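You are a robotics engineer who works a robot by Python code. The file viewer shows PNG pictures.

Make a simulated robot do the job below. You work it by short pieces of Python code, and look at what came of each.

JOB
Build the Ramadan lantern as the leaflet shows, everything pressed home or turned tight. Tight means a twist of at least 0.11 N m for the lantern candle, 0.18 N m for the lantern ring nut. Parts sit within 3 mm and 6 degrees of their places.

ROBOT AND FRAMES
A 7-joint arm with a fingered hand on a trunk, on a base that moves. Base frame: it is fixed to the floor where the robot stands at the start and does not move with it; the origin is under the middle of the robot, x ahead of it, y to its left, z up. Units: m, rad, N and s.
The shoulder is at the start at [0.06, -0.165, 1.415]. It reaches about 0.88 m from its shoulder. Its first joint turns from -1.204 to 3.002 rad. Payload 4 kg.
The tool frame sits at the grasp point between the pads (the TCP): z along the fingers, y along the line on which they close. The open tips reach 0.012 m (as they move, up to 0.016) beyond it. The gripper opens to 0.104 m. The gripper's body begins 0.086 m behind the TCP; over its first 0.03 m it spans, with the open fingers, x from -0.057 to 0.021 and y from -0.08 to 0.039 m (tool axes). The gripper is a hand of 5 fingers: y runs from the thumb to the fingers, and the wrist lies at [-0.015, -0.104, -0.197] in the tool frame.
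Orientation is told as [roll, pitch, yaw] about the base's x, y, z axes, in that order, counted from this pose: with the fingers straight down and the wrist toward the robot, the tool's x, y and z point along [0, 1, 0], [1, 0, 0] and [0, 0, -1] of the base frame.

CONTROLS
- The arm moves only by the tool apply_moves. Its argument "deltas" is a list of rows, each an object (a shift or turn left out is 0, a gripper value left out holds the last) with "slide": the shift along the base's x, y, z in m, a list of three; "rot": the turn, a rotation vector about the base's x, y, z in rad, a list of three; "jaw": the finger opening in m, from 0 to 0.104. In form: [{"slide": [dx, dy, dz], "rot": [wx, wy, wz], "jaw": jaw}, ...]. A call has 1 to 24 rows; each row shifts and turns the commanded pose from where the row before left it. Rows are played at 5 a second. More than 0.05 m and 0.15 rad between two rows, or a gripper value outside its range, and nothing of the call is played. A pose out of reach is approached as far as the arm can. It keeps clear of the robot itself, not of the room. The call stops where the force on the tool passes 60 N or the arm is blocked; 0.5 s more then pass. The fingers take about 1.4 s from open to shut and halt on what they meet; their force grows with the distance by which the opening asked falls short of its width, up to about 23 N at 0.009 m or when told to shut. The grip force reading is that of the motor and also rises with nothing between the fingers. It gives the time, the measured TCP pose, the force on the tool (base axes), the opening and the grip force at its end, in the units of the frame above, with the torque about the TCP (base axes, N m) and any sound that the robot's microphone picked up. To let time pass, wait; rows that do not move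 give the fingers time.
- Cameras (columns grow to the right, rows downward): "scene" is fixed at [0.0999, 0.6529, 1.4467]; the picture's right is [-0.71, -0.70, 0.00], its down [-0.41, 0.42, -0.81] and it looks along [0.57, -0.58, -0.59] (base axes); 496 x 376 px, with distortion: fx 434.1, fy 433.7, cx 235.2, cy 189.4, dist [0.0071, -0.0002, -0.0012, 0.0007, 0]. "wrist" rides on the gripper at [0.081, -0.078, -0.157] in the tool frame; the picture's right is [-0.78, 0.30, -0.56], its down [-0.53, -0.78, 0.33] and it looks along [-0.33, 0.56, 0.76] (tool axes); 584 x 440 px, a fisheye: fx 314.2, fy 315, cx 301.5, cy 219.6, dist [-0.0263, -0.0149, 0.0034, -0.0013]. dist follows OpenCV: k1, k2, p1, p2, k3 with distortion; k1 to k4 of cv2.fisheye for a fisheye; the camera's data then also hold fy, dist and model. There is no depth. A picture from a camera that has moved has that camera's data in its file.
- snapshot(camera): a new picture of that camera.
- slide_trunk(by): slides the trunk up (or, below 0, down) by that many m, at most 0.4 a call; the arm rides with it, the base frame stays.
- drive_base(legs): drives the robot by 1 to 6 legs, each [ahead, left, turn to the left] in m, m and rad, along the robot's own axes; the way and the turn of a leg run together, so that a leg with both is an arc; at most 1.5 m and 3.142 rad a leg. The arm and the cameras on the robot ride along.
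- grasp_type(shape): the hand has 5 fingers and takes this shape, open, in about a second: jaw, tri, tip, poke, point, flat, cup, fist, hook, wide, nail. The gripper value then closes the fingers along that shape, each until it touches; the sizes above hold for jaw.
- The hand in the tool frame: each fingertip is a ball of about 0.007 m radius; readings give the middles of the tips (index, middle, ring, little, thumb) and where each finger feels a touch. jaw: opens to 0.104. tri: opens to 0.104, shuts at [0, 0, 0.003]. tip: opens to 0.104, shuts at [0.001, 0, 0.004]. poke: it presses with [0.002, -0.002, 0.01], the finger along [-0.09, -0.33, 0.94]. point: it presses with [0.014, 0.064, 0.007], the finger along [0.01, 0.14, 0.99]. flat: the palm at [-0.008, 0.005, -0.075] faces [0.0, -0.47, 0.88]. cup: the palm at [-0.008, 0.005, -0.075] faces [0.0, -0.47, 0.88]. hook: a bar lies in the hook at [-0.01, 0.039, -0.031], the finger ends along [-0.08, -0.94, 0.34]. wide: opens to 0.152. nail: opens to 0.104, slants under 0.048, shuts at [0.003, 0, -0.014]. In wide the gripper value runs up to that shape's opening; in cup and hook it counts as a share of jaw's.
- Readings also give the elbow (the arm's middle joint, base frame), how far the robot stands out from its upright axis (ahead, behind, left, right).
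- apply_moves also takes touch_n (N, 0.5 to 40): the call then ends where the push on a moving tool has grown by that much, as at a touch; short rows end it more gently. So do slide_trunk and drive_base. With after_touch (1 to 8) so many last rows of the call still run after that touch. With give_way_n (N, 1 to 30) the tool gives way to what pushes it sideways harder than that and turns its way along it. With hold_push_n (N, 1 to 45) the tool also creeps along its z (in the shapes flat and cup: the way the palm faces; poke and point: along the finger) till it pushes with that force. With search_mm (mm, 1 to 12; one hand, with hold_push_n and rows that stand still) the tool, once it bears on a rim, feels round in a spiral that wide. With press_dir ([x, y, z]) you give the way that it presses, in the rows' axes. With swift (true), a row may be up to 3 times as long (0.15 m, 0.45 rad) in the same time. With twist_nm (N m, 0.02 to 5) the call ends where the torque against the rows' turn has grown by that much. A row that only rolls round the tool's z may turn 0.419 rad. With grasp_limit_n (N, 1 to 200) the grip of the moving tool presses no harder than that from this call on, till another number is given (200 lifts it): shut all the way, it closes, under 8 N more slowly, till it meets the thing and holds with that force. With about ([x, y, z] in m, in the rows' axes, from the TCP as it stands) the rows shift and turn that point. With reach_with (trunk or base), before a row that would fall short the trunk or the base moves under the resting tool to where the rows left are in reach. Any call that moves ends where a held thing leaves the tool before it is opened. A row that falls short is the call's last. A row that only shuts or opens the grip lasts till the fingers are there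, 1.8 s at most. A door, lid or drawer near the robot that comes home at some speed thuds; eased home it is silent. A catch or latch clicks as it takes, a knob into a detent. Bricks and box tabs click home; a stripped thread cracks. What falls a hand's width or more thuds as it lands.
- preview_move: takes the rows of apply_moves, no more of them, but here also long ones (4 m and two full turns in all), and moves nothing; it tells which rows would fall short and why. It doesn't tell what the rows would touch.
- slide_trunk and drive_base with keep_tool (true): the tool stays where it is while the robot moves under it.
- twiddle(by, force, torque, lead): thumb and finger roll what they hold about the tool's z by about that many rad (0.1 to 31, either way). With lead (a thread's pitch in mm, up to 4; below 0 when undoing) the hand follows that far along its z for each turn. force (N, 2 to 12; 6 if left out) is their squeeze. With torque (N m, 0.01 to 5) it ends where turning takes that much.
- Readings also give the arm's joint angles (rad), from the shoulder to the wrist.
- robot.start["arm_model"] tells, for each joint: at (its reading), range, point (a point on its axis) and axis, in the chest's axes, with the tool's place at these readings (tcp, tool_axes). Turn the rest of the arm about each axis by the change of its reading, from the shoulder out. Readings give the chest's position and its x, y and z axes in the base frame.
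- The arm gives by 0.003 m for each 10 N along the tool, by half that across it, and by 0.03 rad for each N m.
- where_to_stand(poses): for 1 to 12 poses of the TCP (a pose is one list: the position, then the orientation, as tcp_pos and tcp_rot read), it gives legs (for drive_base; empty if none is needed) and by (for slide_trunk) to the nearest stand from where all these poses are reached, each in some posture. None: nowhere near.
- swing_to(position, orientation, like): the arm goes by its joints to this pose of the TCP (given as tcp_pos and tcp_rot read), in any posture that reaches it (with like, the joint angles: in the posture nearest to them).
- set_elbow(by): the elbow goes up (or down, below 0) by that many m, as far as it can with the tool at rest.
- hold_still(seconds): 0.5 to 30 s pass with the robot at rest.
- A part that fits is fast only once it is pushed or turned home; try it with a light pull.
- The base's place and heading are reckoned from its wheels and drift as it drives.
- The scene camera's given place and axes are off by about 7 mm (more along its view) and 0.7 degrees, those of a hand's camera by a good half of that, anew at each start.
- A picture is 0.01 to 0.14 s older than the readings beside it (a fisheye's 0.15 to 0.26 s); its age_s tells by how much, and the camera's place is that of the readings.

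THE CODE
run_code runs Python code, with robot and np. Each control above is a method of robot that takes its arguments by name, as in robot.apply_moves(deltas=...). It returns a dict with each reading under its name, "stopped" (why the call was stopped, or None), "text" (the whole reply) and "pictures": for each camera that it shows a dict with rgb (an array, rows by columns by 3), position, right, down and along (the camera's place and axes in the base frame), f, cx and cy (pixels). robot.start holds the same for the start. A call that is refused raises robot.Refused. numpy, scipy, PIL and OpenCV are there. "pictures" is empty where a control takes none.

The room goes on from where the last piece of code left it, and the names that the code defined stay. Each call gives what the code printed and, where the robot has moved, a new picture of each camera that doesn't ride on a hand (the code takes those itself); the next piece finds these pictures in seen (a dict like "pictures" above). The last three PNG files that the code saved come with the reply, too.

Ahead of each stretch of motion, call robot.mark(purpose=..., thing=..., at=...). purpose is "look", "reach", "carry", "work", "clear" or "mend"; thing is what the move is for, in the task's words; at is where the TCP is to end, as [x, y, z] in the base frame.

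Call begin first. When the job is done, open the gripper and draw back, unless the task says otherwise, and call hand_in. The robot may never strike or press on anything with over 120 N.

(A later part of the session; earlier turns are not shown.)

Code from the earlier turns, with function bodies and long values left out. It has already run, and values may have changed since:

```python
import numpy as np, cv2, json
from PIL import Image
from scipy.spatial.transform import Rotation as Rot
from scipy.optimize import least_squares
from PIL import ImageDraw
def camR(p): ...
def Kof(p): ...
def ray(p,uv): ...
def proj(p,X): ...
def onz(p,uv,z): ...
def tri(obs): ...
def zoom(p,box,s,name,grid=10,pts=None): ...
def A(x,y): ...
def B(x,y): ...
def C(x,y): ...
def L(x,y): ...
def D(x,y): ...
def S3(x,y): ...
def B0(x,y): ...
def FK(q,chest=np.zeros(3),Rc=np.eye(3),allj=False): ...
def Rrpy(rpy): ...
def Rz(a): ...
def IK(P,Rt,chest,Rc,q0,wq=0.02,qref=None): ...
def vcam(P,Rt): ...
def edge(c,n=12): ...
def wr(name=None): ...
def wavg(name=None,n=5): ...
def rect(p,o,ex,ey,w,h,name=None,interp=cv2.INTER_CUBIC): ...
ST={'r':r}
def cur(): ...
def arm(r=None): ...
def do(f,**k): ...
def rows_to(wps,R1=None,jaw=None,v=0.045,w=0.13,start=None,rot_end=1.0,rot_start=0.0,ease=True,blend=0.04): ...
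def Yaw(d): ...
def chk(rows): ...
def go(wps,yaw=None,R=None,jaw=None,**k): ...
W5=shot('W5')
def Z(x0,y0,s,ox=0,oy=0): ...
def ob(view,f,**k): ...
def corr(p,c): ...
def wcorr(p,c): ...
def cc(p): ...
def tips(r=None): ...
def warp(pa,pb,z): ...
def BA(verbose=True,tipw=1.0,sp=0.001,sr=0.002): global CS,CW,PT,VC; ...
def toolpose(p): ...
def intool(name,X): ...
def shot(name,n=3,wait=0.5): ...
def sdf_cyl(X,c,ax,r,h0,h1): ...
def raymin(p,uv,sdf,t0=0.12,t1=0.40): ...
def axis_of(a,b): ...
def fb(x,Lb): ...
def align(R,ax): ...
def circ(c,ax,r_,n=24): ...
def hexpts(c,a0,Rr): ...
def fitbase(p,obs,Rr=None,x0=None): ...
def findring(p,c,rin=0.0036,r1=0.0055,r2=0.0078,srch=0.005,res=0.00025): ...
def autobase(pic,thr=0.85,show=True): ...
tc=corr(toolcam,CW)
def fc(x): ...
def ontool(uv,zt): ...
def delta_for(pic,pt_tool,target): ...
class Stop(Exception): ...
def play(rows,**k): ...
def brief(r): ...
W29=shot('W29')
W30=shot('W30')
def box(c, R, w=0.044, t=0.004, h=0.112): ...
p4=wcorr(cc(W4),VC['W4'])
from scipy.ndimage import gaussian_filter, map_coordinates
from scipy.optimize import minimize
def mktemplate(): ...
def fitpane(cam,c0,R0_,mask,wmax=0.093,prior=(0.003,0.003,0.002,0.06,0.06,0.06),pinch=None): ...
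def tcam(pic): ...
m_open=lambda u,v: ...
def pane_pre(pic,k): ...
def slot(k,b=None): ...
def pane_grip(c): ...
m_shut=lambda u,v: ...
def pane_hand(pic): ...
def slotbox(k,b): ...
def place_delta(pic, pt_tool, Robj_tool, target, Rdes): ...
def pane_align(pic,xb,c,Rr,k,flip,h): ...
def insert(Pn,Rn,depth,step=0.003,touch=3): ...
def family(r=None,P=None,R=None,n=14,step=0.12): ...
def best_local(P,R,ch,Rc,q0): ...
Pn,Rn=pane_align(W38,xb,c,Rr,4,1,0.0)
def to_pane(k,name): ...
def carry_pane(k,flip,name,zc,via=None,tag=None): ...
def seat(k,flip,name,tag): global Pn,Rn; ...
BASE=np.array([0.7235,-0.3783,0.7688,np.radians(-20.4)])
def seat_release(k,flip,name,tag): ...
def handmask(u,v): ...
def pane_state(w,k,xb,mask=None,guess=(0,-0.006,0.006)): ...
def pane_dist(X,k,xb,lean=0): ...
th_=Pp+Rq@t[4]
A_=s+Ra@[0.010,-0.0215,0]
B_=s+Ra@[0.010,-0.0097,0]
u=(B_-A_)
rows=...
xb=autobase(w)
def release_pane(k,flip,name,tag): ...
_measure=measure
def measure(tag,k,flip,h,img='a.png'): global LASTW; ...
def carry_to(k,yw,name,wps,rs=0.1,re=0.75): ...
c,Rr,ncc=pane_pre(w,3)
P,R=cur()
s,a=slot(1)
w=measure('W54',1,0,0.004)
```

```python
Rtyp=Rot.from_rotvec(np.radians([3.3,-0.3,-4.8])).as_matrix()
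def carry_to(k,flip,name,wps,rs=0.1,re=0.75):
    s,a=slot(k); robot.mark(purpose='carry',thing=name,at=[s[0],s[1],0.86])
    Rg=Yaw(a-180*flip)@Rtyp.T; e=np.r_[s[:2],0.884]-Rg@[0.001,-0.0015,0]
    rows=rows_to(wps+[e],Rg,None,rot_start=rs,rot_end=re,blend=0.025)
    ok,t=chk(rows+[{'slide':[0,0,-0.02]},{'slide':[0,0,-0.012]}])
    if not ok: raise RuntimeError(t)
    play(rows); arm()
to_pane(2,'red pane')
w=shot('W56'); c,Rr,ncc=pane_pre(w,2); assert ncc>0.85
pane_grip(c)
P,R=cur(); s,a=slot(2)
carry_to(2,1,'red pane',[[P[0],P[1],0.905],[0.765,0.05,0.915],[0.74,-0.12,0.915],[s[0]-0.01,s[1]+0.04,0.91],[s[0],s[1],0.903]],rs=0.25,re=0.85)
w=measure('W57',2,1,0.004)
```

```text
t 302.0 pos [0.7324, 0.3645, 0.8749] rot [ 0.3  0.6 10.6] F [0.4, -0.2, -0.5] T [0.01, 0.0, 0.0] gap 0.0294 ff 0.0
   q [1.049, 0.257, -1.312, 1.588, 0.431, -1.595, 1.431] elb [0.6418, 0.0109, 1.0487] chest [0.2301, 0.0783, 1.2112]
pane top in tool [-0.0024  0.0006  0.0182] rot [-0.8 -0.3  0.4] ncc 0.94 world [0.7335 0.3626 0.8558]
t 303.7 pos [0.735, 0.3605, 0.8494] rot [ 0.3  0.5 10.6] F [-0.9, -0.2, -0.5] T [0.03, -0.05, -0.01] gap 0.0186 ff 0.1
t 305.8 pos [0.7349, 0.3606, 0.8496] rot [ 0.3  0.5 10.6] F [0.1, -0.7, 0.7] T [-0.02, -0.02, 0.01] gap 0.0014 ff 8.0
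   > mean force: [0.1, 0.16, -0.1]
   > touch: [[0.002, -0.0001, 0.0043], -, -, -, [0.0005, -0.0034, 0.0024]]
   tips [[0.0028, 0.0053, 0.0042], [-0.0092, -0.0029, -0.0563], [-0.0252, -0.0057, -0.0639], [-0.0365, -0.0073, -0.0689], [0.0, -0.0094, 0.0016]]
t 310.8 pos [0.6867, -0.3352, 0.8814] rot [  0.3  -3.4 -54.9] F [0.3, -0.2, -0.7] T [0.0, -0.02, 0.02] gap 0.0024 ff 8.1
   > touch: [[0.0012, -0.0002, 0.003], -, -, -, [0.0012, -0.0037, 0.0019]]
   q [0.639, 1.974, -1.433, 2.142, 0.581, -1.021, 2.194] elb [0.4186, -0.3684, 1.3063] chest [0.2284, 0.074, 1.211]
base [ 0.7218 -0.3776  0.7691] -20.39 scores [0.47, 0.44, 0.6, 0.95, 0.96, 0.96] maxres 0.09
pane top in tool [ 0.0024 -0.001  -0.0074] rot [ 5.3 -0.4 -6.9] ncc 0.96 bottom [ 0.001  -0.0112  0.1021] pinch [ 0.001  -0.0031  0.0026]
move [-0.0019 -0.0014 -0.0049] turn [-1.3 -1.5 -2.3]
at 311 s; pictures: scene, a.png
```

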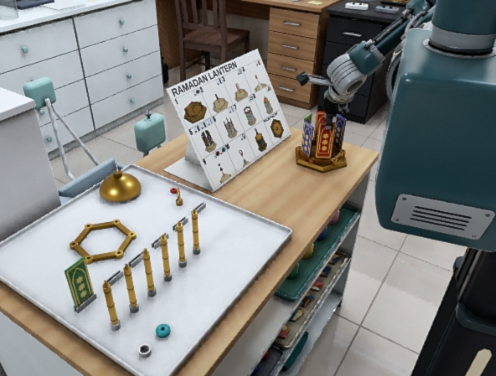

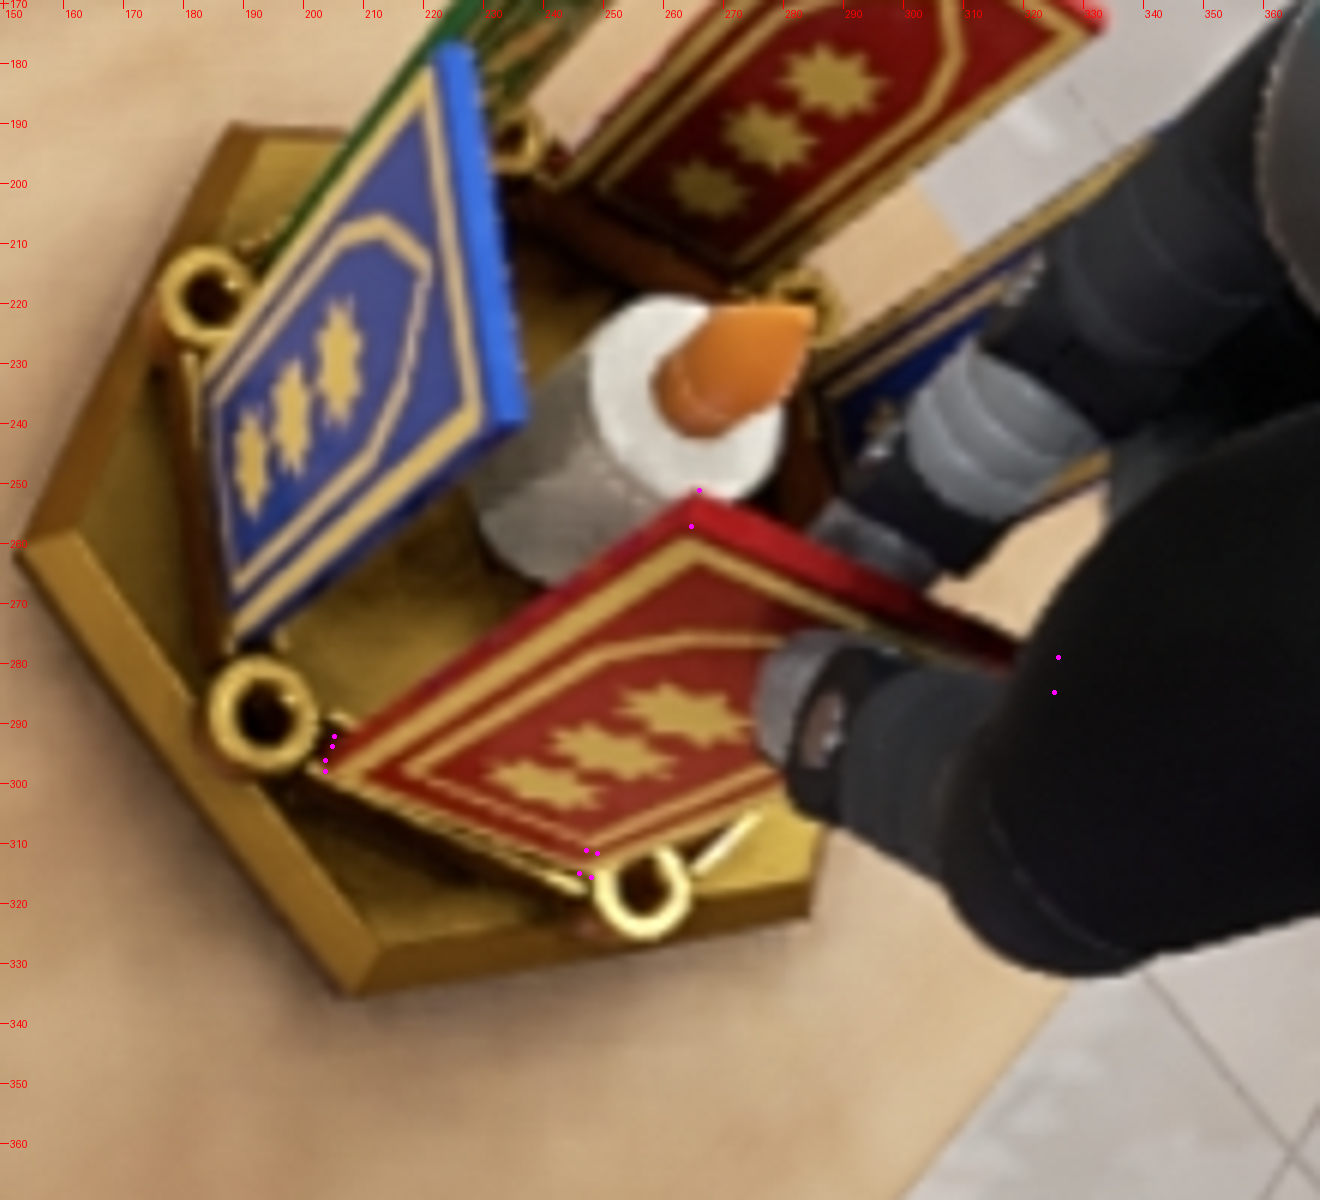

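```python
assert chk(rows_to([Pn],Rn,None,v=0.008,w=0.05)+[{'slide':[0,0,-0.02]}])[0]
seat_release(2,1,'red pane','W58')
```

```text
t 312.1 pos [0.6853, -0.3357, 0.8775] rot [  0.7  -5.4 -57.5] F [-0.4, 0.8, -0.4] T [-0.02, 0.01, -0.01] gap 0.0023 ff 8.3
   > touch: [[0.0023, 0.0002, 0.0028], -, -, -, [0.0018, -0.0039, 0.0026]]
base [ 0.7225 -0.3782  0.7687] -20.17 scores [0.55, 0.15, 0.57, 0.96, 0.91, 0.94] maxres 0.16
pane top in tool [ 0.0028 -0.0009 -0.0068] rot [ 5.3  0.5 -7.6] ncc 0.95 bottom [ 0.0031 -0.0111  0.1027] pinch [ 0.0016 -0.0022  0.0027]
move [-0.0008 -0.0007 -0.0055] turn [-0.3  0.8 -0.3]
t 315.1 pos [0.6842, -0.3387, 0.8597] rot [  0.1  -5.  -58. ] F [-0.7, 0.0, 0.6] T [-0.02, 0.02, -0.01] gap 0.0023 ff 8.2
   > touch: [[0.0022, -0.0004, 0.0029], -, -, -, [0.002, -0.0042, 0.0031]]
   > stopped in row 10: the force on the tool changed by as much as was asked; the commanded pose now lies on the row's line, as far along as the tool got
   depth below rim: 0.0123
base [ 0.7217 -0.3786  0.7692] -20.5 scores [0.58, -0.1, 0.46, 0.96, 0.95, 0.93] maxres 0.21
pane top in tool [ 0.0031 -0.0012 -0.0075] rot [ 5.1 -0.1 -7.7] ncc 0.94 bottom [ 0.0023 -0.0108  0.1021] pinch [ 0.0016 -0.0022  0.0027]
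move [-0.0004  0.0006 -0.0006] turn [ 0.1 -0.3 -0.2]
t 318.2 pos [0.6832, -0.3349, 0.8591] rot [  0.1  -5.  -58. ] F [0.0, -0.5, 0.3] T [0.03, -0.02, 0.01] gap 0.0286 ff 0.0
   > mean force: [-0.12, 0.04, 0.07]
base [ 0.7217 -0.3782  0.7693] -20.49 scores [0.54, -0.11, 0.55, 0.85, 0.96, 0.95] maxres 0.11
slot 2 top (along,out,up) [ 0.2  0.2 99.3] foot [  0.3  -0.3 -10.7] ncc 0.94
at 319 s; pictures: scene, a.png
```

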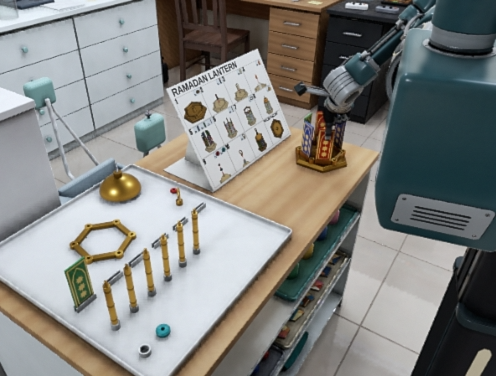

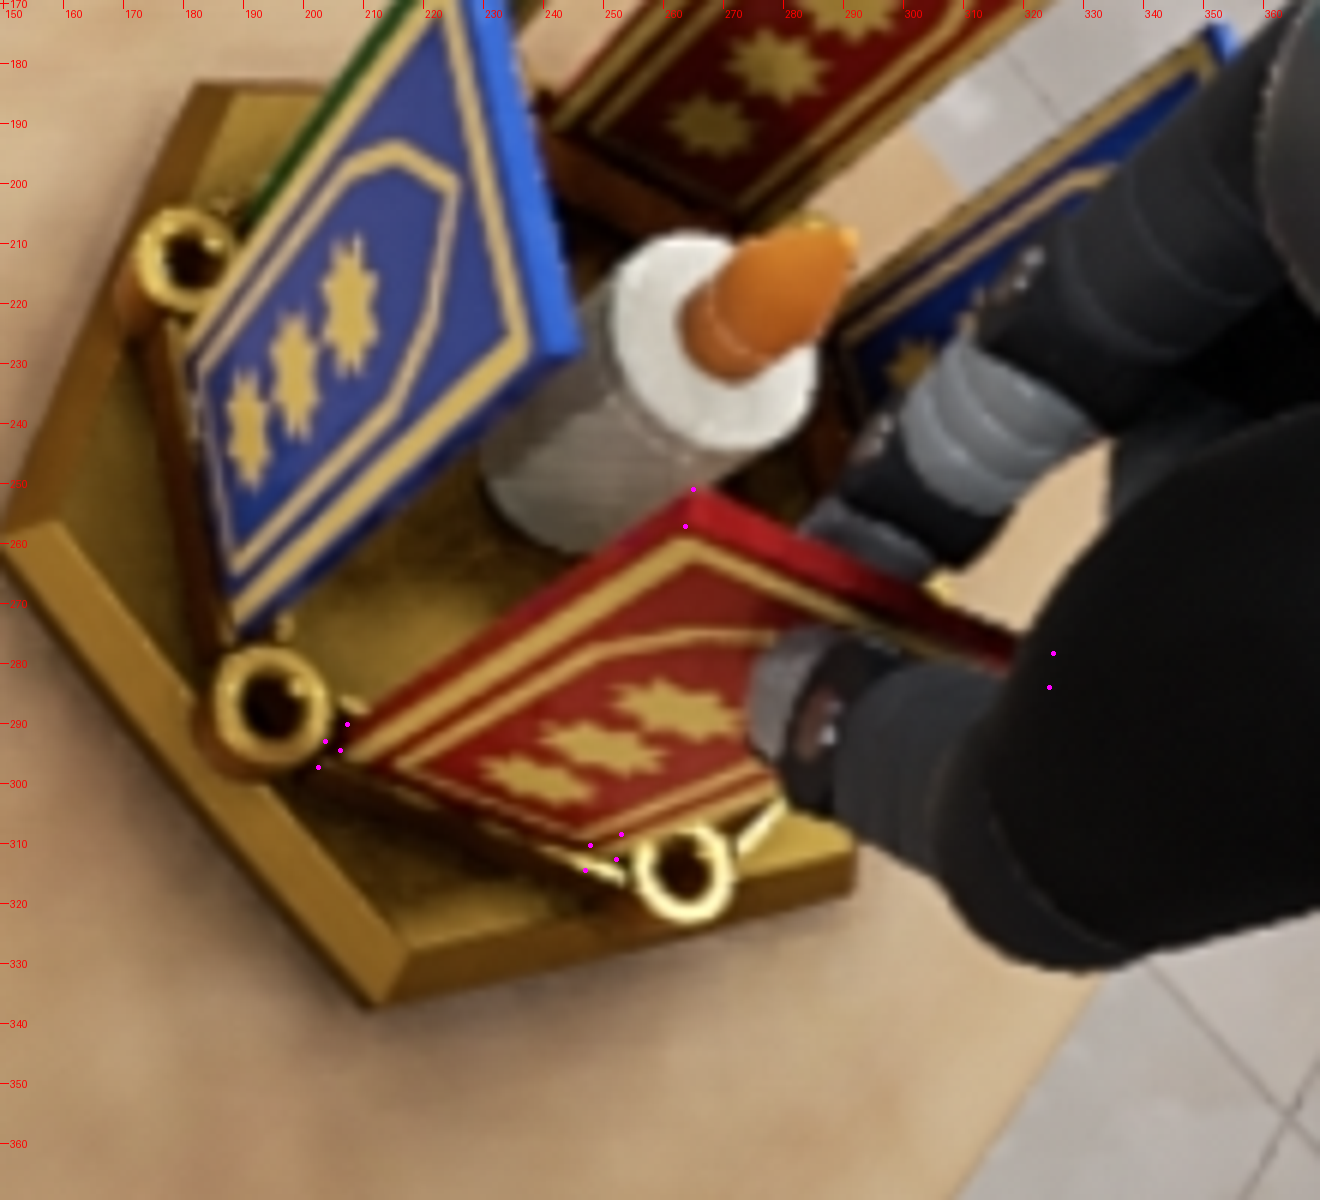

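```python
Rtyp=Rot.from_rotvec(np.radians([4.3,-0.2,-5.2])).as_matrix()
to_pane(1,'green pane')
w=shot('W59'); c,Rr,ncc=pane_pre(w,1); assert ncc>0.85
pane_grip(c)
P,R=cur(); s,a=slot(3)
carry_to(3,1,'green pane',[[P[0],P[1],0.905],[0.765,0.10,0.915],[0.735,-0.10,0.915],[0.635,-0.29,0.91],[s[0]-0.028,s[1]-0.002,0.905],[s[0],s[1],0.90]],rs=0.25,re=0.8)
w=measure('W60',3,1,0.004)
```

```text
t 324.1 pos [0.7222, 0.4343, 0.8702] rot [-0.1 -0.4 10.6] F [0.4, -0.9, 0.2] T [-0.02, -0.01, 0.03] gap 0.0305 ff 0.1
   q [1.068, 0.044, -1.314, 1.346, 0.38, -1.569, 1.417] elb [0.6207, 0.0792, 1.0475] chest [0.2299, 0.0797, 1.2108]
pane top in tool [ 0.0009 -0.0022  0.0146] rot [-0.   0.2  0.4] ncc 0.95 world [0.7211 0.4346 0.8558]
t 325.4 pos [0.7182, 0.4348, 0.8488] rot [-0.1 -0.3 10.6] F [-0.4, -1.4, -0.1] T [-0.01, 0.0, 0.0] gap 0.0216 ff 0.3
t 327.6 pos [0.7182, 0.4348, 0.8489] rot [-0.1 -0.4 10.6] F [1.0, -0.1, 0.9] T [0.0, 0.02, -0.02] gap 0.0006 ff 8.6
   > mean force: [0.11, 0.1, 0.14]
   > touch: [[0.0023, -0.0014, 0.0036], -, -, -, [0.0002, -0.0052, 0.0021]]
   tips [[0.001, 0.004, 0.0039], [-0.0077, -0.0041, -0.0564], [-0.0238, -0.0072, -0.0633], [-0.0365, -0.0072, -0.069], [-0.0002, -0.0114, 0.0029]]
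t 333.1 pos [0.6701, -0.3881, 0.8838] rot [ 0.4 -3.9  4.8] F [-0.8, 0.4, 0.0] T [-0.02, 0.01, 0.02] gap 0.001 ff 7.7
   > touch: [[0.0006, -0.0001, 0.0042], -, -, -, [0.0016, -0.0039, 0.0032]]
   q [0.887, 2.164, -1.808, 1.815, 0.216, 0.124, 1.487] elb [0.3426, -0.371, 1.318] chest [0.2268, 0.0735, 1.2094]
base [ 0.7235 -0.3781  0.7693] -20.13 scores [0.82, 0.65, 0.77, 0.94, 0.86, 0.7] maxres 0.11
pane top in tool [ 0.0009 -0.0013 -0.0075] rot [ 6.3 -0.4 -3.8] ncc 0.96 bottom [-0.0002 -0.0133  0.1018] pinch [ 0.0011 -0.0029  0.0031]
move [-0.0012  0.0012 -0.0082] turn [ 0.4 -2.4  1.3]
at 334 s; pictures: scene, a.png
```

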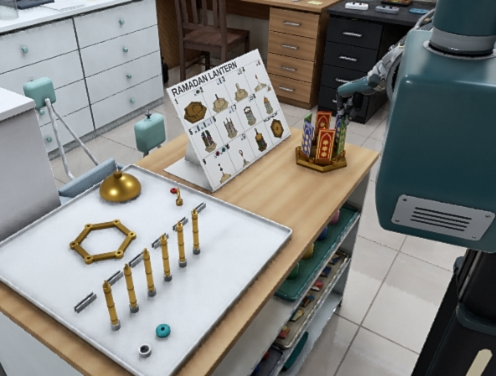

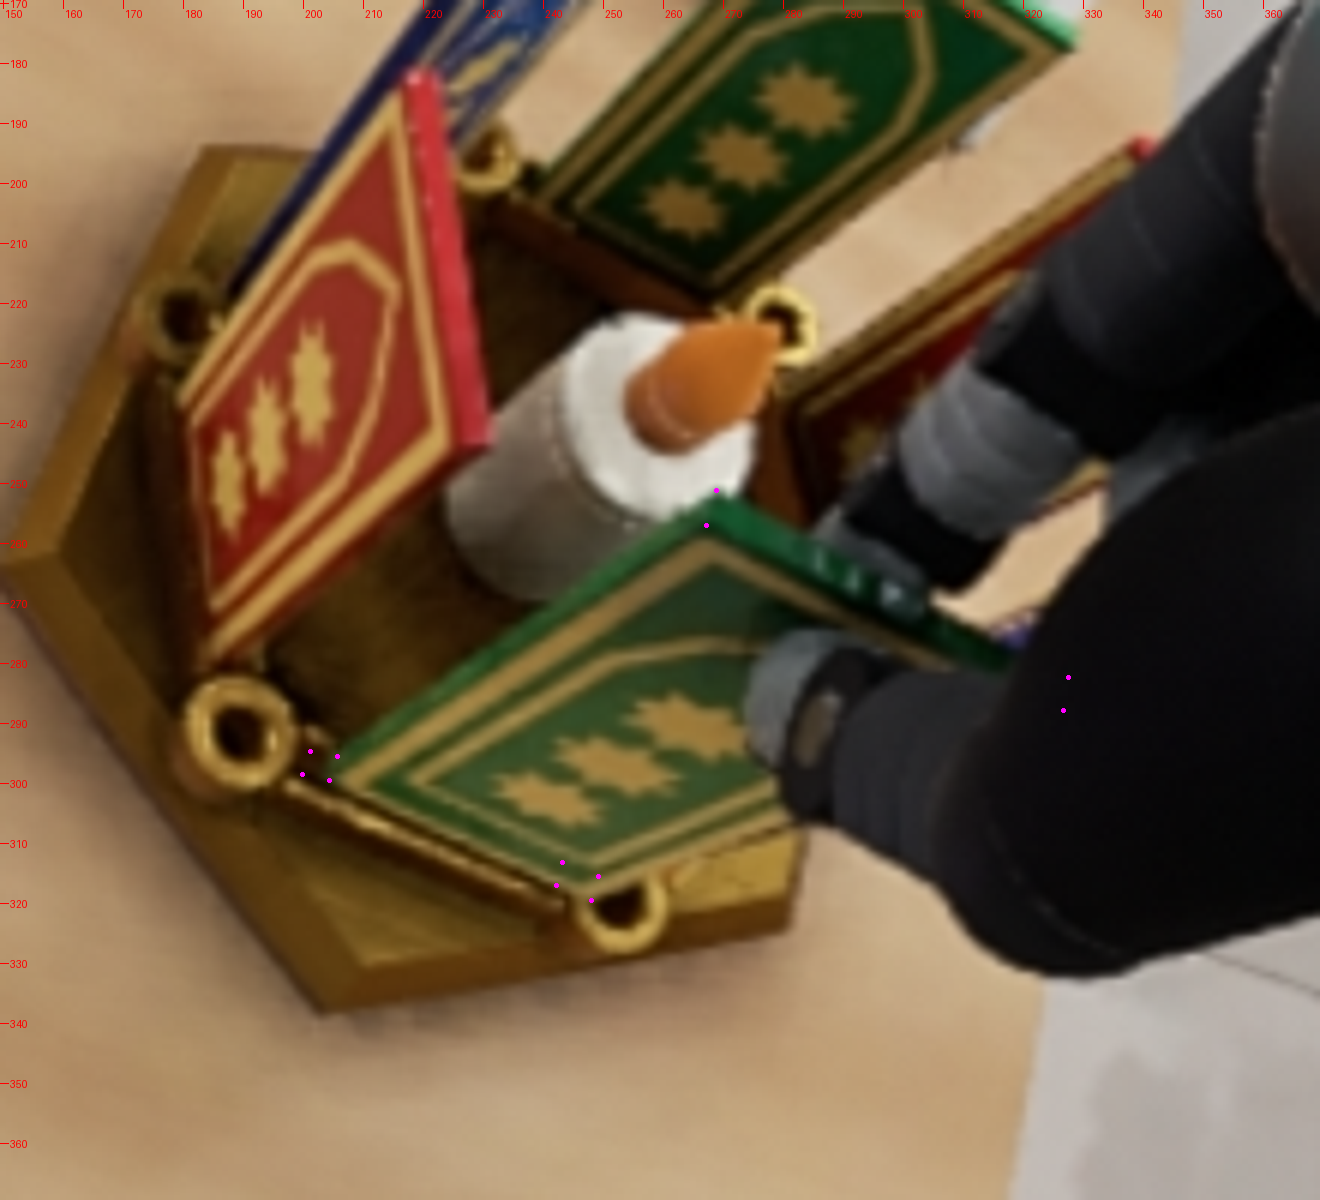

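```python
def autobase(pic,thr=0.8,show=True):
    p=cc(pic); H=hexpts(BASE[:3],BASE[3],0.066); o={}; sc=[]
    for i in range(6):
        X,s_=findring(p,H[i],srch=0.004); sc.append(round(float(s_),2))
        if s_>thr: o[i]=(proj(p,X),0.25 if s_>0.88 else 0.6)
    def f(x):
        Hh=hexpts(x[:3],x[3],0.066)
        return np.r_[np.concatenate([(proj(p,Hh[i])-uv)/sg for i,(uv,sg) in o.items()]),(x[2]-BASE[2])/0.0008,(x[3]-BASE[3])/0.003]
    if not o: print('no sockets',sc); return BASE.copy()
    s=least_squares(f,BASE,x_scale=0.001,loss='soft_l1',f_scale=2)
    if show: print('base',s.x[:3],round(np.degrees(s.x[3]),2),'scores',sc,'maxres',round(np.abs(s.fun[:-2]).max()*0.25,2))
    return s.x
assert chk(rows_to([Pn],Rn,None,v=0.008,w=0.05)+[{'slide':[0,0,-0.02]}])[0]
seat_release(3,1,'green pane','W61')
```

```text
t 334.4 pos [0.668, -0.3883, 0.8761] rot [ 0.5 -6.5  6. ] F [0.2, 0.3, 0.2] T [-0.02, -0.02, 0.0] gap 0.001 ff 7.9
   > touch: [[0.0006, -0.0005, 0.0039], -, -, -, [0.0012, -0.0032, 0.0033]]
base [ 0.7246 -0.3783  0.7682] -20.29 scores [0.6, 0.63, 0.93, 0.95, 0.82, 0.4] maxres 0.19
pane top in tool [ 0.0008 -0.0012 -0.0075] rot [ 6.5 -0.3 -3.7] ncc 0.95 bottom [-0.0002 -0.0136  0.1018] pinch [ 0.0011 -0.0029  0.0031]
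move [ 0.0014 -0.0002 -0.0058] turn [ 0.  0. -0.]
t 337.4 pos [0.6703, -0.3872, 0.8595] rot [ 0.5 -6.5  6. ] F [0.7, 0.3, 2.7] T [0.0, 0.0, 0.0] gap 0.0012 ff 7.6
   > touch: [[0.001, -0.0001, 0.004], -, -, -, [0.0007, -0.0047, 0.0034]]
   > stopped in row 10: the force on the tool changed by as much as was asked; the commanded pose now lies on the row's line, as far along as the tool got
   depth below rim: 0.0111
base [ 0.7238 -0.3787  0.7691] -20.36 scores [0.56, 0.35, 0.94, 0.95, 0.85, 0.43] maxres 0.29
pane top in tool [ 0.0008 -0.0012 -0.0078] rot [ 6.6 -0.6 -3.9] ncc 0.94 bottom [-0.0008 -0.0139  0.1015] pinch [ 0.0003 -0.003   0.0029]
move [-0.0005 -0.0005 -0.0011] turn [ 0.4 -0.1 -0.2]
t 341.2 pos [0.6677, -0.3887, 0.858] rot [ 0.5 -6.5  6. ] F [0.1, -0.3, 0.5] T [-0.01, 0.01, 0.01] gap 0.0262 ff 0.1
   > mean force: [0.09, 0.0, 0.23]
base [ 0.7239 -0.379   0.7689] -20.26 scores [0.41, 0.5, 0.86, 0.95, 0.89, 0.35] maxres 0.22
slot 3 top (along,out,up) [-0.2  0.3 98.2] foot [  0.   -0.2 -11.8] ncc 0.95
at 342 s; pictures: scene, a.png
```

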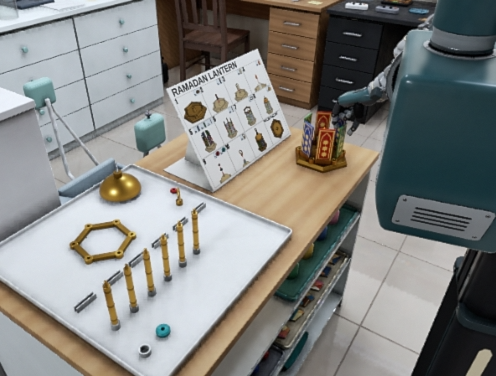

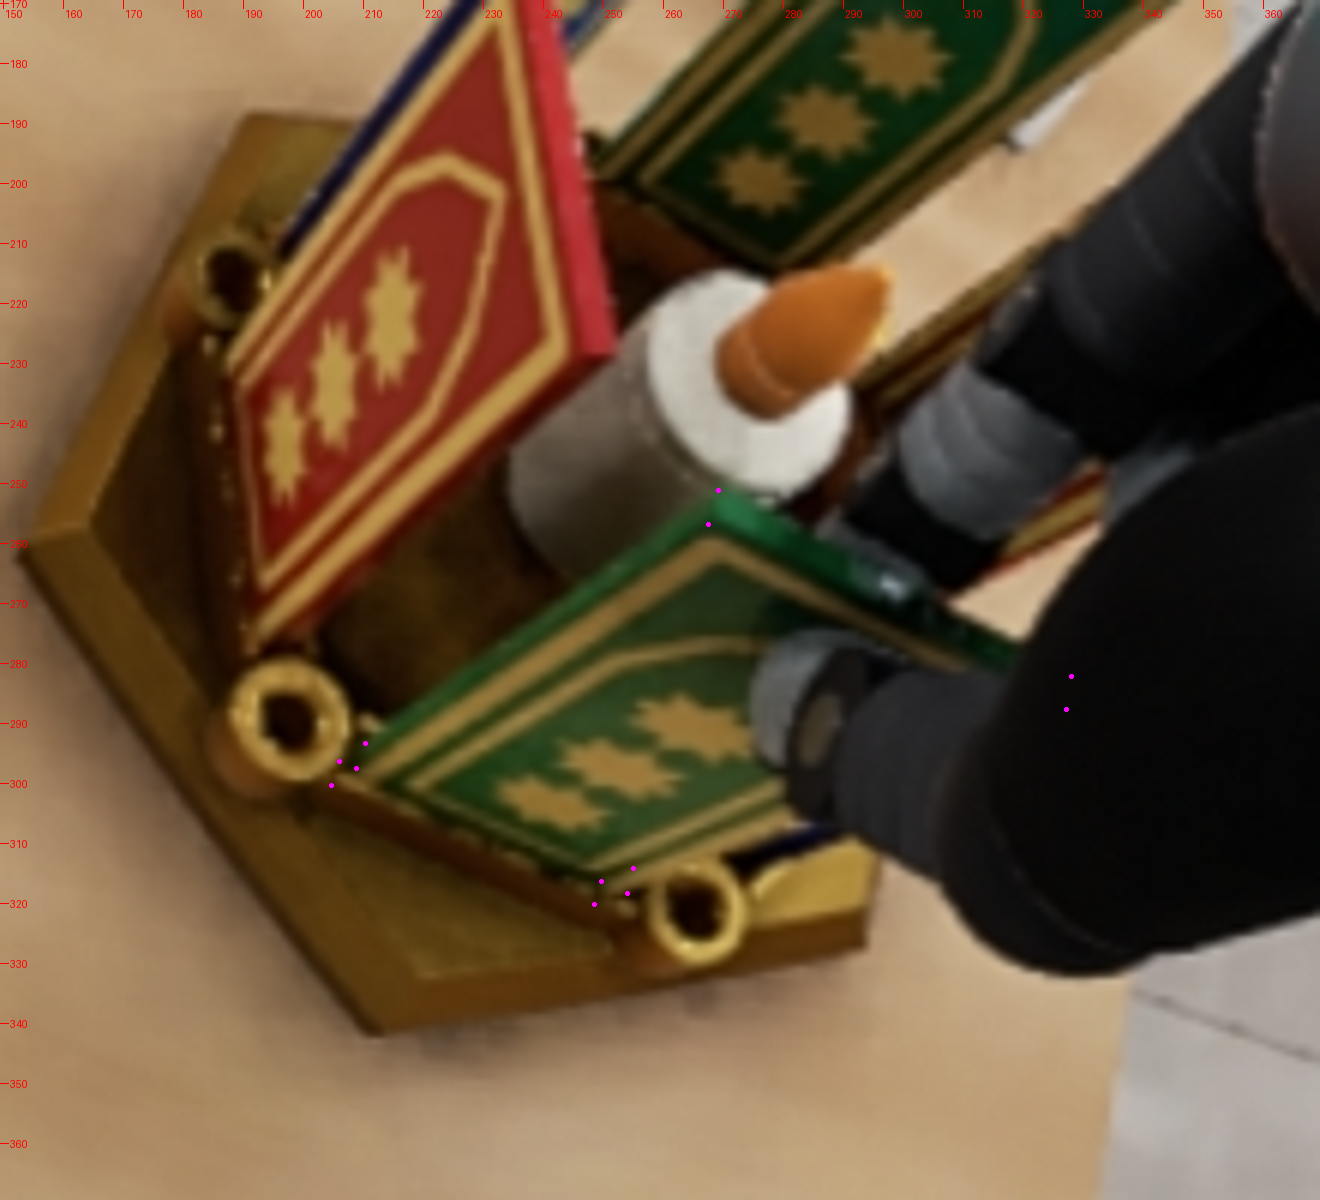

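```python
POST={k:np.array([0.6307,0.4243])+(k-1)*np.array([0.00907,-0.04916]) for k in range(1,7)}
ims=[]
def postview(p,xy,z0=0.875,z1=0.735):
    v=np.r_[xy-p['position'][:2],0]; v/=np.linalg.norm(v); e=np.array([v[1],-v[0],0])
    im=Image.fromarray(rect(p,np.r_[xy,z0]-e*0.0125,e*0.025,np.array([0,0,z1-z0]),250,1400)); d=ImageDraw.Draw(im)
    for z in np.arange(0.74,0.8751,0.01): y=(z0-z)*1e4; d.line([0,y,12,y],fill='red'); d.text((14,y-5),'%.2f'%z,fill='red')
    print('elevation',np.degrees(np.arctan2(p['position'][2]-0.86,np.linalg.norm(xy-p['position'][:2]))),np.degrees(np.arctan2(p['position'][2]-0.75,np.linalg.norm(xy-p['position'][:2]))))
    return np.array(im)
ims=[postview(p4,POST[6]),postview(wcorr(cc(W5),VC['W5']),POST[1]),postview(wcorr(cc(W5),VC['W5']),POST[2]),postview(cc(W29),POST[1]),postview(cc(W29),POST[2]),postview(cc(W30),POST[2])]
Image.fromarray(np.hstack(ims)).save('a.png')
```

```text
elevation 42.08592892535908 54.2328529580249
elevation 45.734083043207335 57.08022247286007
elevation 52.48049357172544 62.97674049979095
elevation 20.358382069409974 37.74452590997722
elevation 22.28124215158011 40.52445575726911
elevation 12.962366276321465 33.979241602022064
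at 342 s; pictures: a.png
```

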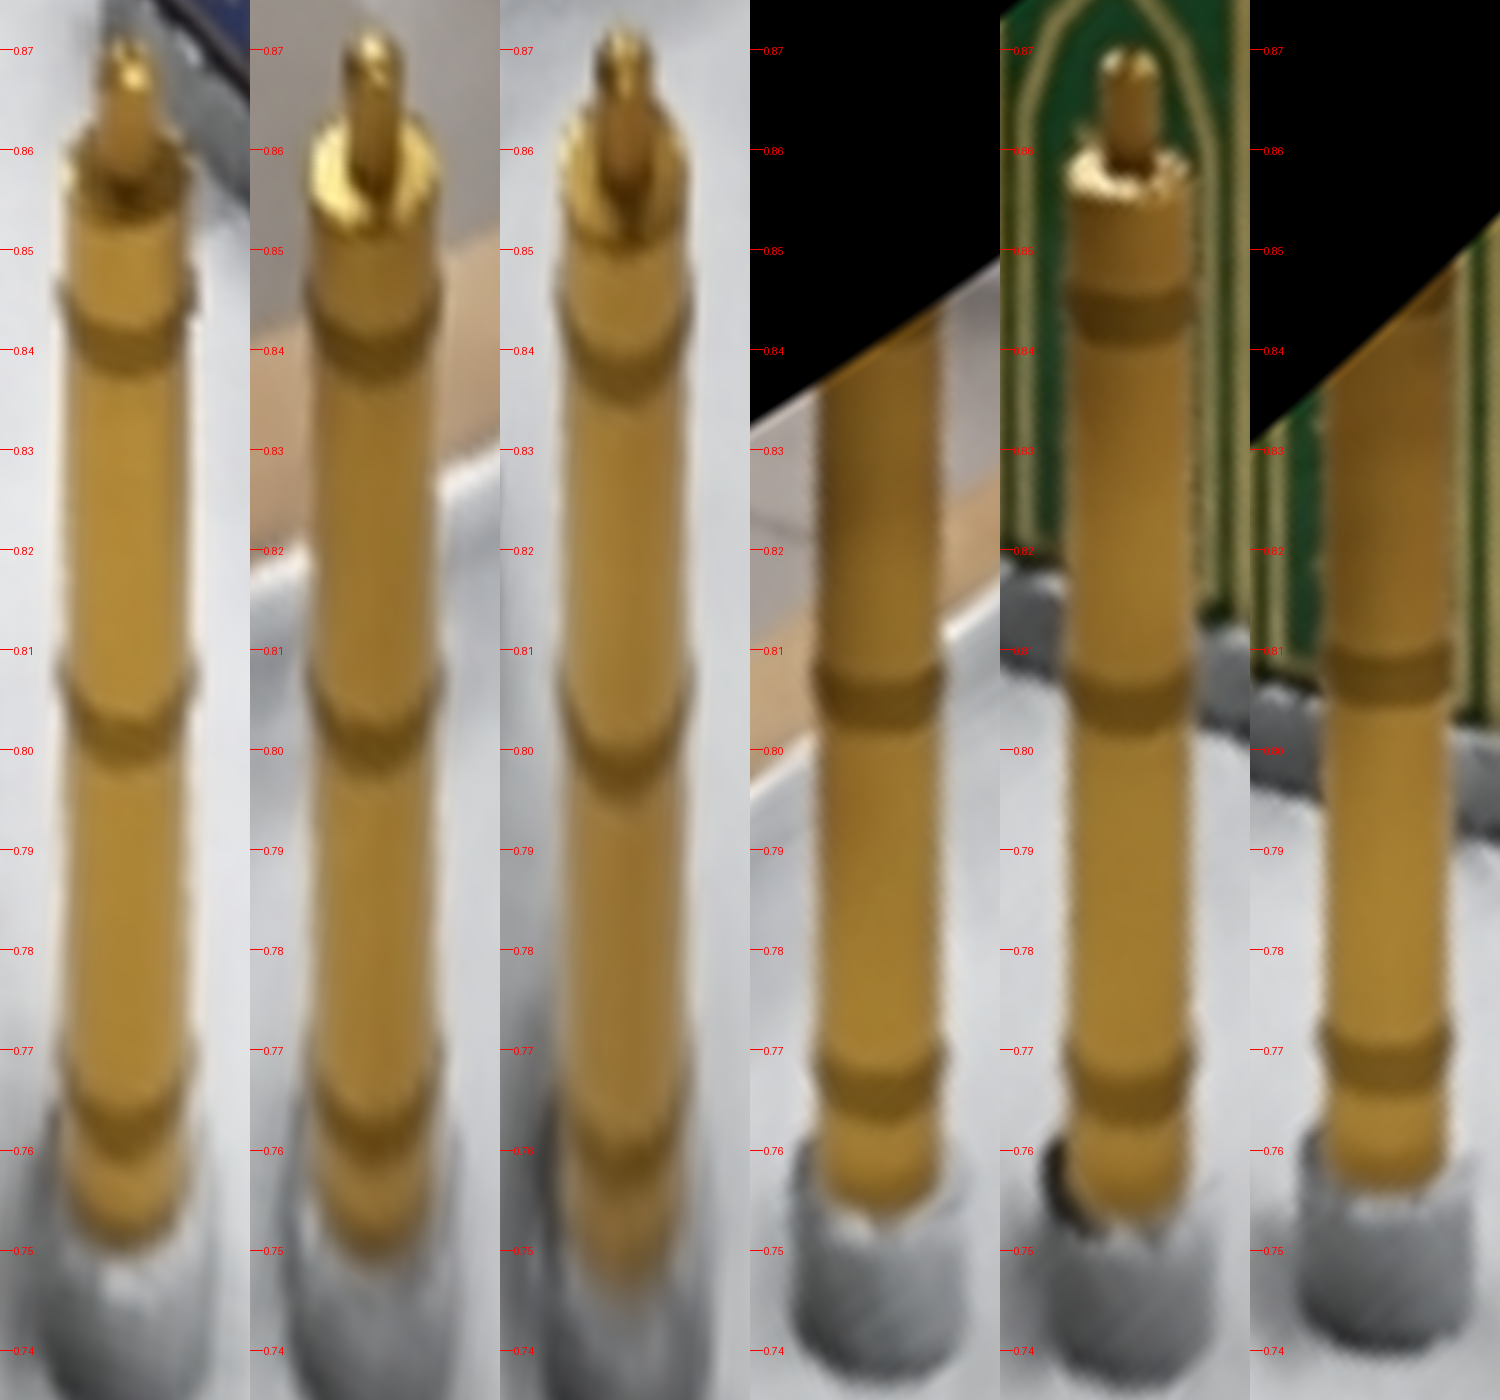

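```python
BASE=np.array([0.7233,-0.3783,0.7688,np.radians(-20.38)])
def to_post(k,yaw=10,up=0.06):
    robot.mark(purpose='reach',thing='post',at=[*POST[k],0.853])
    P,R=cur()
    go([P+[0,0,up],[0.745,-0.06,0.925],[POST[k][0]+0.02,min(POST[k][1]-0.04,0.2),0.92],[*POST[k],0.915],[*POST[k],0.884]],yaw=yaw,rot_start=0.08,rot_end=0.8,blend=0.04,jaw=0.032); arm()
PR=0.0062
def post_score(cam,top,ax,mask,I,hs=(0.004,0.098)):
    # top: centre of the upper shoulder; ax: down along the post
    o=np.array(cam['position']); h=np.arange(hs[0],hs[1],0.002); Cn=top+h[:,None]*ax
    e=np.cross(ax,top-o); e/=np.linalg.norm(e); fr=np.cross(ax,e); fr*=np.sign(fr@(o-top))
    def S(X):
        uv=proj(cam,X); return np.stack([map_coordinates(I[...,k],[uv[:,1],uv[:,0]],order=1) for k in range(3)],1),~mask(uv[:,0],uv[:,1])
    sc=0
    for sg in (1,-1):
        a,ok=S(Cn+sg*e*(PR-0.0009)); b,ok2=S(Cn+sg*e*(PR+0.0009)); ok&=ok2
        sc+=np.sum(np.minimum(np.linalg.norm(a-b,axis=1),0.5)[ok])/len(h)*0.5
    ph=np.radians(np.arange(-65,66,10)); ring=0.0065*(np.outer(np.cos(ph),fr)+np.outer(np.sin(ph),e))
    for hb in (0.0122,0.0502,0.0882):
        m,ok=S(top+hb*ax+ring); u_,ok1=S(top+(hb-0.0055)*ax+ring); l_,ok2=S(top+(hb+0.0055)*ax+ring); ok&=ok1&ok2
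        sc+=np.sum(np.clip((np.minimum(u_,l_)-m)[:,:2].mean(1),-0.3,0.4)[ok])/len(ph)
    return sc
def fitpost(cam,top0,bot0,mask,st=0.0012,sb=0.006,sz=0.001,rng=0.009):
    I=np.log(gaussian_filter(cam['rgb'].astype(float),(0.4,0.4,0))+12)
    def un(x):
        top=top0+[x[0],x[1],x[4]]; b=bot0+[x[2],x[3],x[4]]; ax=b-top; return top,ax/np.linalg.norm(ax)
    def f(x):
        top,ax=un(x); return -post_score(cam,top,ax,mask,I)+0.008*((x[0]**2+x[1]**2)/st**2+(x[2]**2+x[3]**2)/sb**2+x[4]**2/sz**2)
    g=np.arange(-rng,rng+1e-6,0.001); cand=sorted([(f([0,0,a,b,0]),a,b) for a in g for b in g])[:4]
    best=min([minimize(f,[0,0,a,b,0],method='Nelder-Mead',options={'initial_simplex':np.array([0,0,a,b,0])+np.vstack([np.zeros(5),np.eye(5)*0.0007]),'xatol':3e-5,'fatol':1e-4}) for _,a,b in cand],key=lambda s:s.fun)
    top,ax=un(best.x); return top,ax,-best.fun
def post_overlay(top,ax):
    return np.vstack([circ(top,ax,PR,14),top-ax*0.011,circ(top+ax*0.1,ax,PR,14),top+ax*0.112])
def post_pre(pic,k):
    Pp,Rq=toolpose(pic); t0=Rq.T@(np.r_[POST[k],0.8577]-Pp); b0=Rq.T@(np.r_[POST[k],0.7577]-Pp)
    top,ax,sc=fitpost(tcam(pic),t0,b0,m_open,st=0.002,sb=0.002,sz=0.0007,rng=0.002)
    print('post top in tool',top,'axis',ax,'score %.2f'%sc,'world',Pp+Rq@top,POST[k]); return top,ax,sc
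to_post(6)
w=shot('W62'); top,ax,sc=post_pre(w,6)
zoom(w,(200,240,320,330),10,'a.png',grid=10,pts=proj(tc,post_overlay(top,ax)))
```

```text
t 346.1 pos [0.6758, 0.1801, 0.8866] rot [ 0.1 -0.1 10. ] F [-0.4, -0.3, -0.2] T [0.02, -0.03, 0.03] gap 0.0305 ff 0.1
   q [0.7, 0.705, -1.063, 2.248, 0.323, -1.768, 1.375] elb [0.5979, -0.1637, 1.0098] chest [0.2296, 0.0772, 1.2087]
post top in tool [-0.0025  0.0017  0.0292] axis [ 0.0009 -0.0103  0.9999] score 0.90 world [0.6788 0.1781 0.8579] [0.6761 0.1785]
at 347 s; pictures: scene, a.png
```

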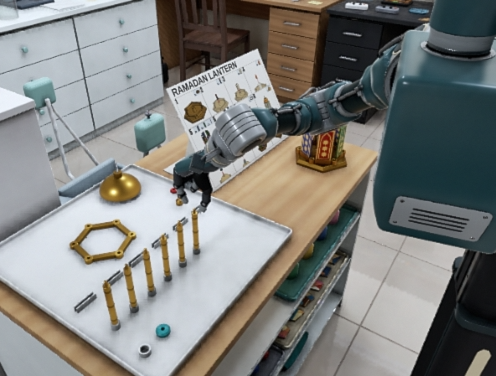

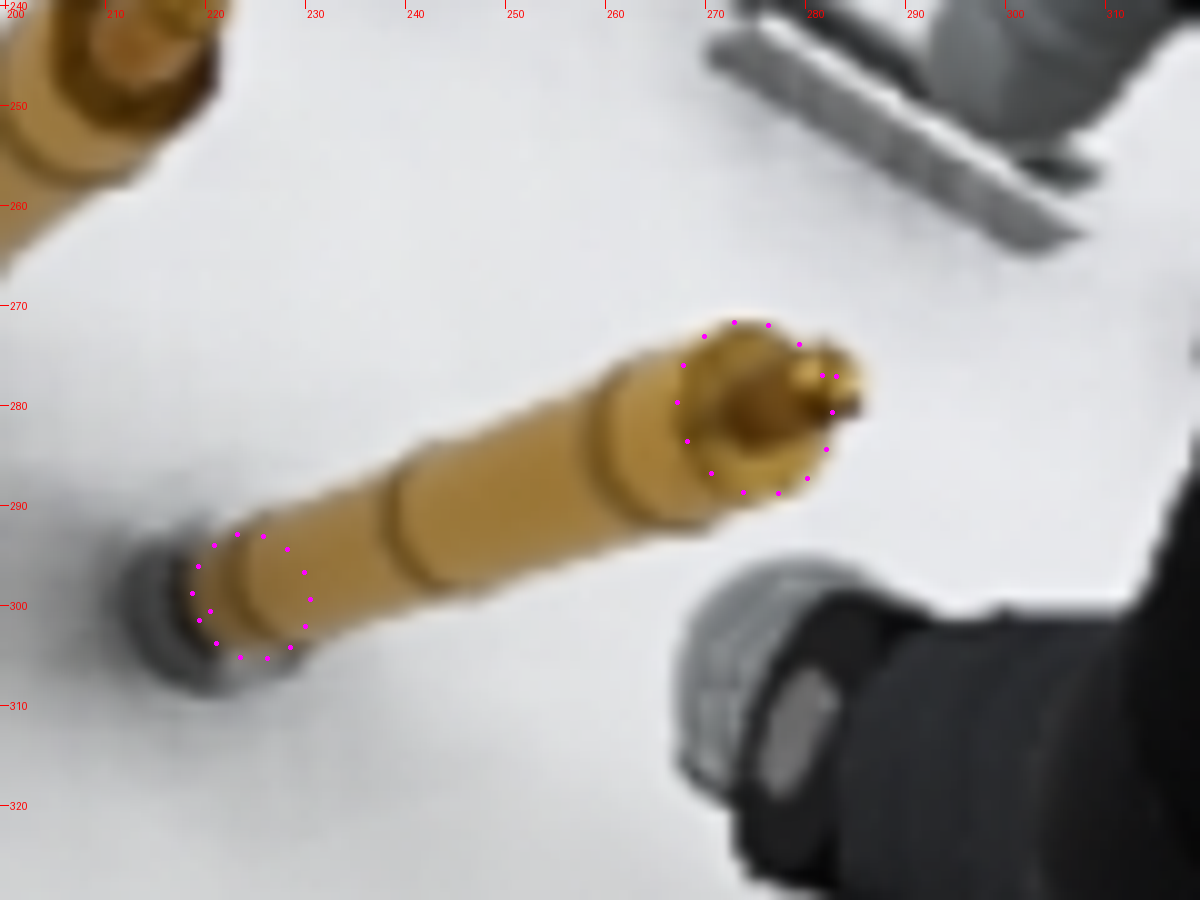

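```python
m_open2=lambda u,v:((u>264)&(v>289))|(u>314)
def post_grip(k,top,tag):
    P,R=cur(); d=R@(top-[0.0005,-0.0003,-0.004])
    go([P+d*[1,1,0.35],P+d],v=0.014,jaw=0.025,blend=0.005)
    w=shot(tag)
    t2,ax,sc=fitpost(tcam(w),np.array([0.0005,-0.0003,-0.004]),np.array([0.0005,-0.0003,0.096]),m_open2,st=0.002,sb=0.002,sz=0.0008,rng=0.002)
    print('at grip: top',t2,'axis',ax,'score %.2f'%sc)
    zoom(w,(210,240,330,330),8,'b.png',grid=10,pts=proj(tc,post_overlay(t2,ax)))
    d=cur()[1]@np.array([t2[0]-0.0005,t2[1]+0.0003,0])
    if np.linalg.norm(d)<0.0006: d*=0
    assert np.linalg.norm(d)<0.004
    r=do(robot.apply_moves,deltas=[{'slide':d.tolist()},{'jaw':0.0},{},{}],grasp_limit_n=8); tips()
    assert r['finger_force']>4 and r['finger_gap']>0.006
    return t2[2]
def m_post(u,v): return ((u>270)&(v>274))|(u>312)
def post_hand(pic,zt):
    t=pic['tips']; pinch=(t[0]+t[4])/2
    top,ax,sc=fitpost(tcam(pic),np.array([pinch[0],pinch[1],zt]),np.array([pinch[0],pinch[1]-0.004,zt+0.1]),m_post,st=0.0015,sb=0.008,sz=0.0006,rng=0.012)
    print('post top',top,'axis',ax,'tip',top+ax*0.112,'score %.2f'%sc,'pinch',pinch); return top,ax,sc
zt=post_grip(6,top,'W63')
P,R=cur(); robot.mark(purpose='carry',thing='post',at=[*hexpts(BASE[:3],BASE[3],0.066)[0][:2],0.865])
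go([P+[0,0,0.04]],v=0.02)
w=shot('W64'); top,ax,sc=post_hand(w,zt)
zoom(w,(200,240,330,330),10,'a.png',grid=10,pts=proj(tc,post_overlay(top,ax)))
```

```text
t 347.8 pos [0.6785, 0.1772, 0.851] rot [ 0.1 -0.1 10. ] F [-0.6, -0.9, 0.4] T [0.02, 0.02, 0.02] gap 0.025 ff 0.1
at grip: top [ 0.     -0.0003 -0.0039] axis [ 0.0091 -0.0099  0.9999] score 1.07
t 350.3 pos [0.6783, 0.1768, 0.8515] rot [ 0.1 -0.1 10. ] F [1.3, -0.1, -0.5] T [-0.01, 0.01, -0.01] gap 0.0043 ff 8.3
   > mean force: [-0.08, -0.19, 0.34]
   > touch: [[0.0014, 0.0057, 0.0041], -, -, -, [0.0031, -0.006, 0.0024]]
   tips [[0.0013, 0.0094, 0.0051], [-0.0085, -0.0028, -0.0563], [-0.0244, -0.0066, -0.0644], [-0.0357, -0.0065, -0.069], [0.0, -0.0111, 0.0031]]
Traceback (most recent call last):
  File "code84", line 21, in <module>
    zt=post_grip(6,top,'W63')
  File "code84", line 14, in post_grip
    assert r['finger_force']>4 and r['finger_gap']>0.006
           ^^^^^^^^^^^^^^^^^^^^^^^^^^^^^^^^^^^^^^^^^^^^^
AssertionError
at 350 s; pictures: scene, b.png
```

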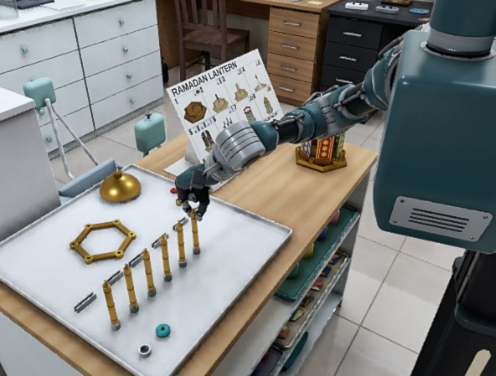

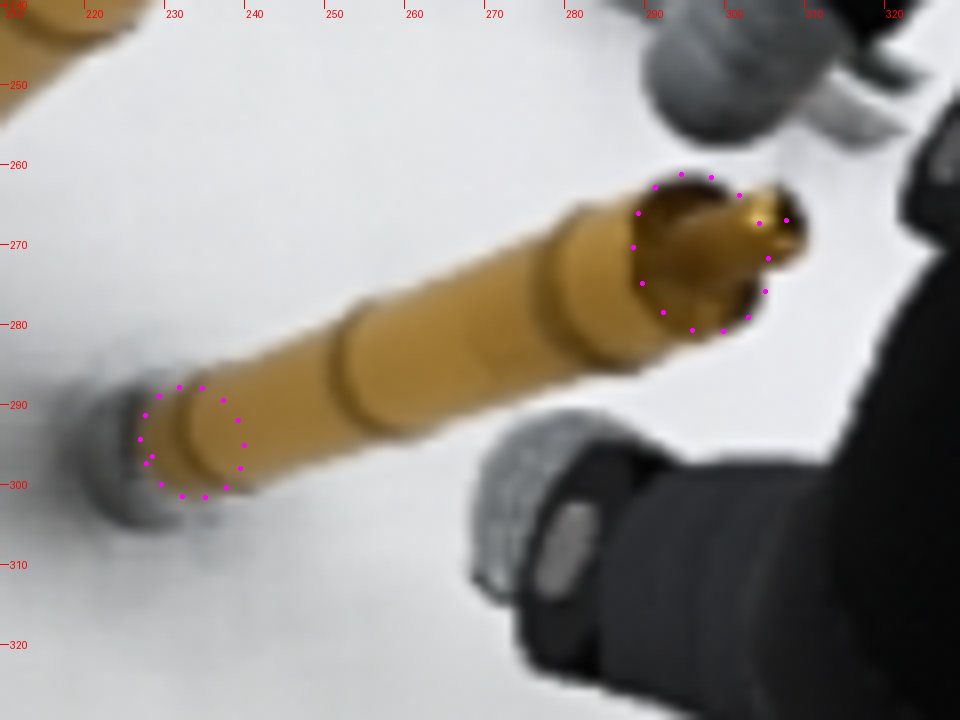

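```python
zt=-0.004
w=shot('W64'); brief(ST['r']); tips(); top,ax,sc=post_hand(w,zt)
zoom(w,(200,240,330,330),10,'a.png',grid=10,pts=proj(tc,post_overlay(top,ax)))
```

```text
t 350.8 pos [0.6783, 0.1768, 0.8515] rot [ 0.1 -0.1 10. ] F [-0.1, -0.4, -1.1] T [-0.03, 0.02, -0.02] gap 0.0042 ff 7.8
   > mean force: [0.34, -0.29, 0.02]
   > touch: [[0.0027, 0.0065, 0.0043], -, -, -, [0.0019, -0.006, 0.0026]]
   tips [[0.0013, 0.0094, 0.0051], [-0.0081, -0.0023, -0.0572], [-0.025, -0.0056, -0.0648], [-0.0374, -0.0053, -0.0703], [0.0, -0.0111, 0.0031]]
post top [ 0.0014  0.0011 -0.004 ] axis [-0.0013 -0.0268  0.9996] tip [ 0.0013 -0.0019  0.1079] score 0.80 pinch [ 0.0006 -0.0009  0.0041]
at 351 s; pictures: scene, a.png
```

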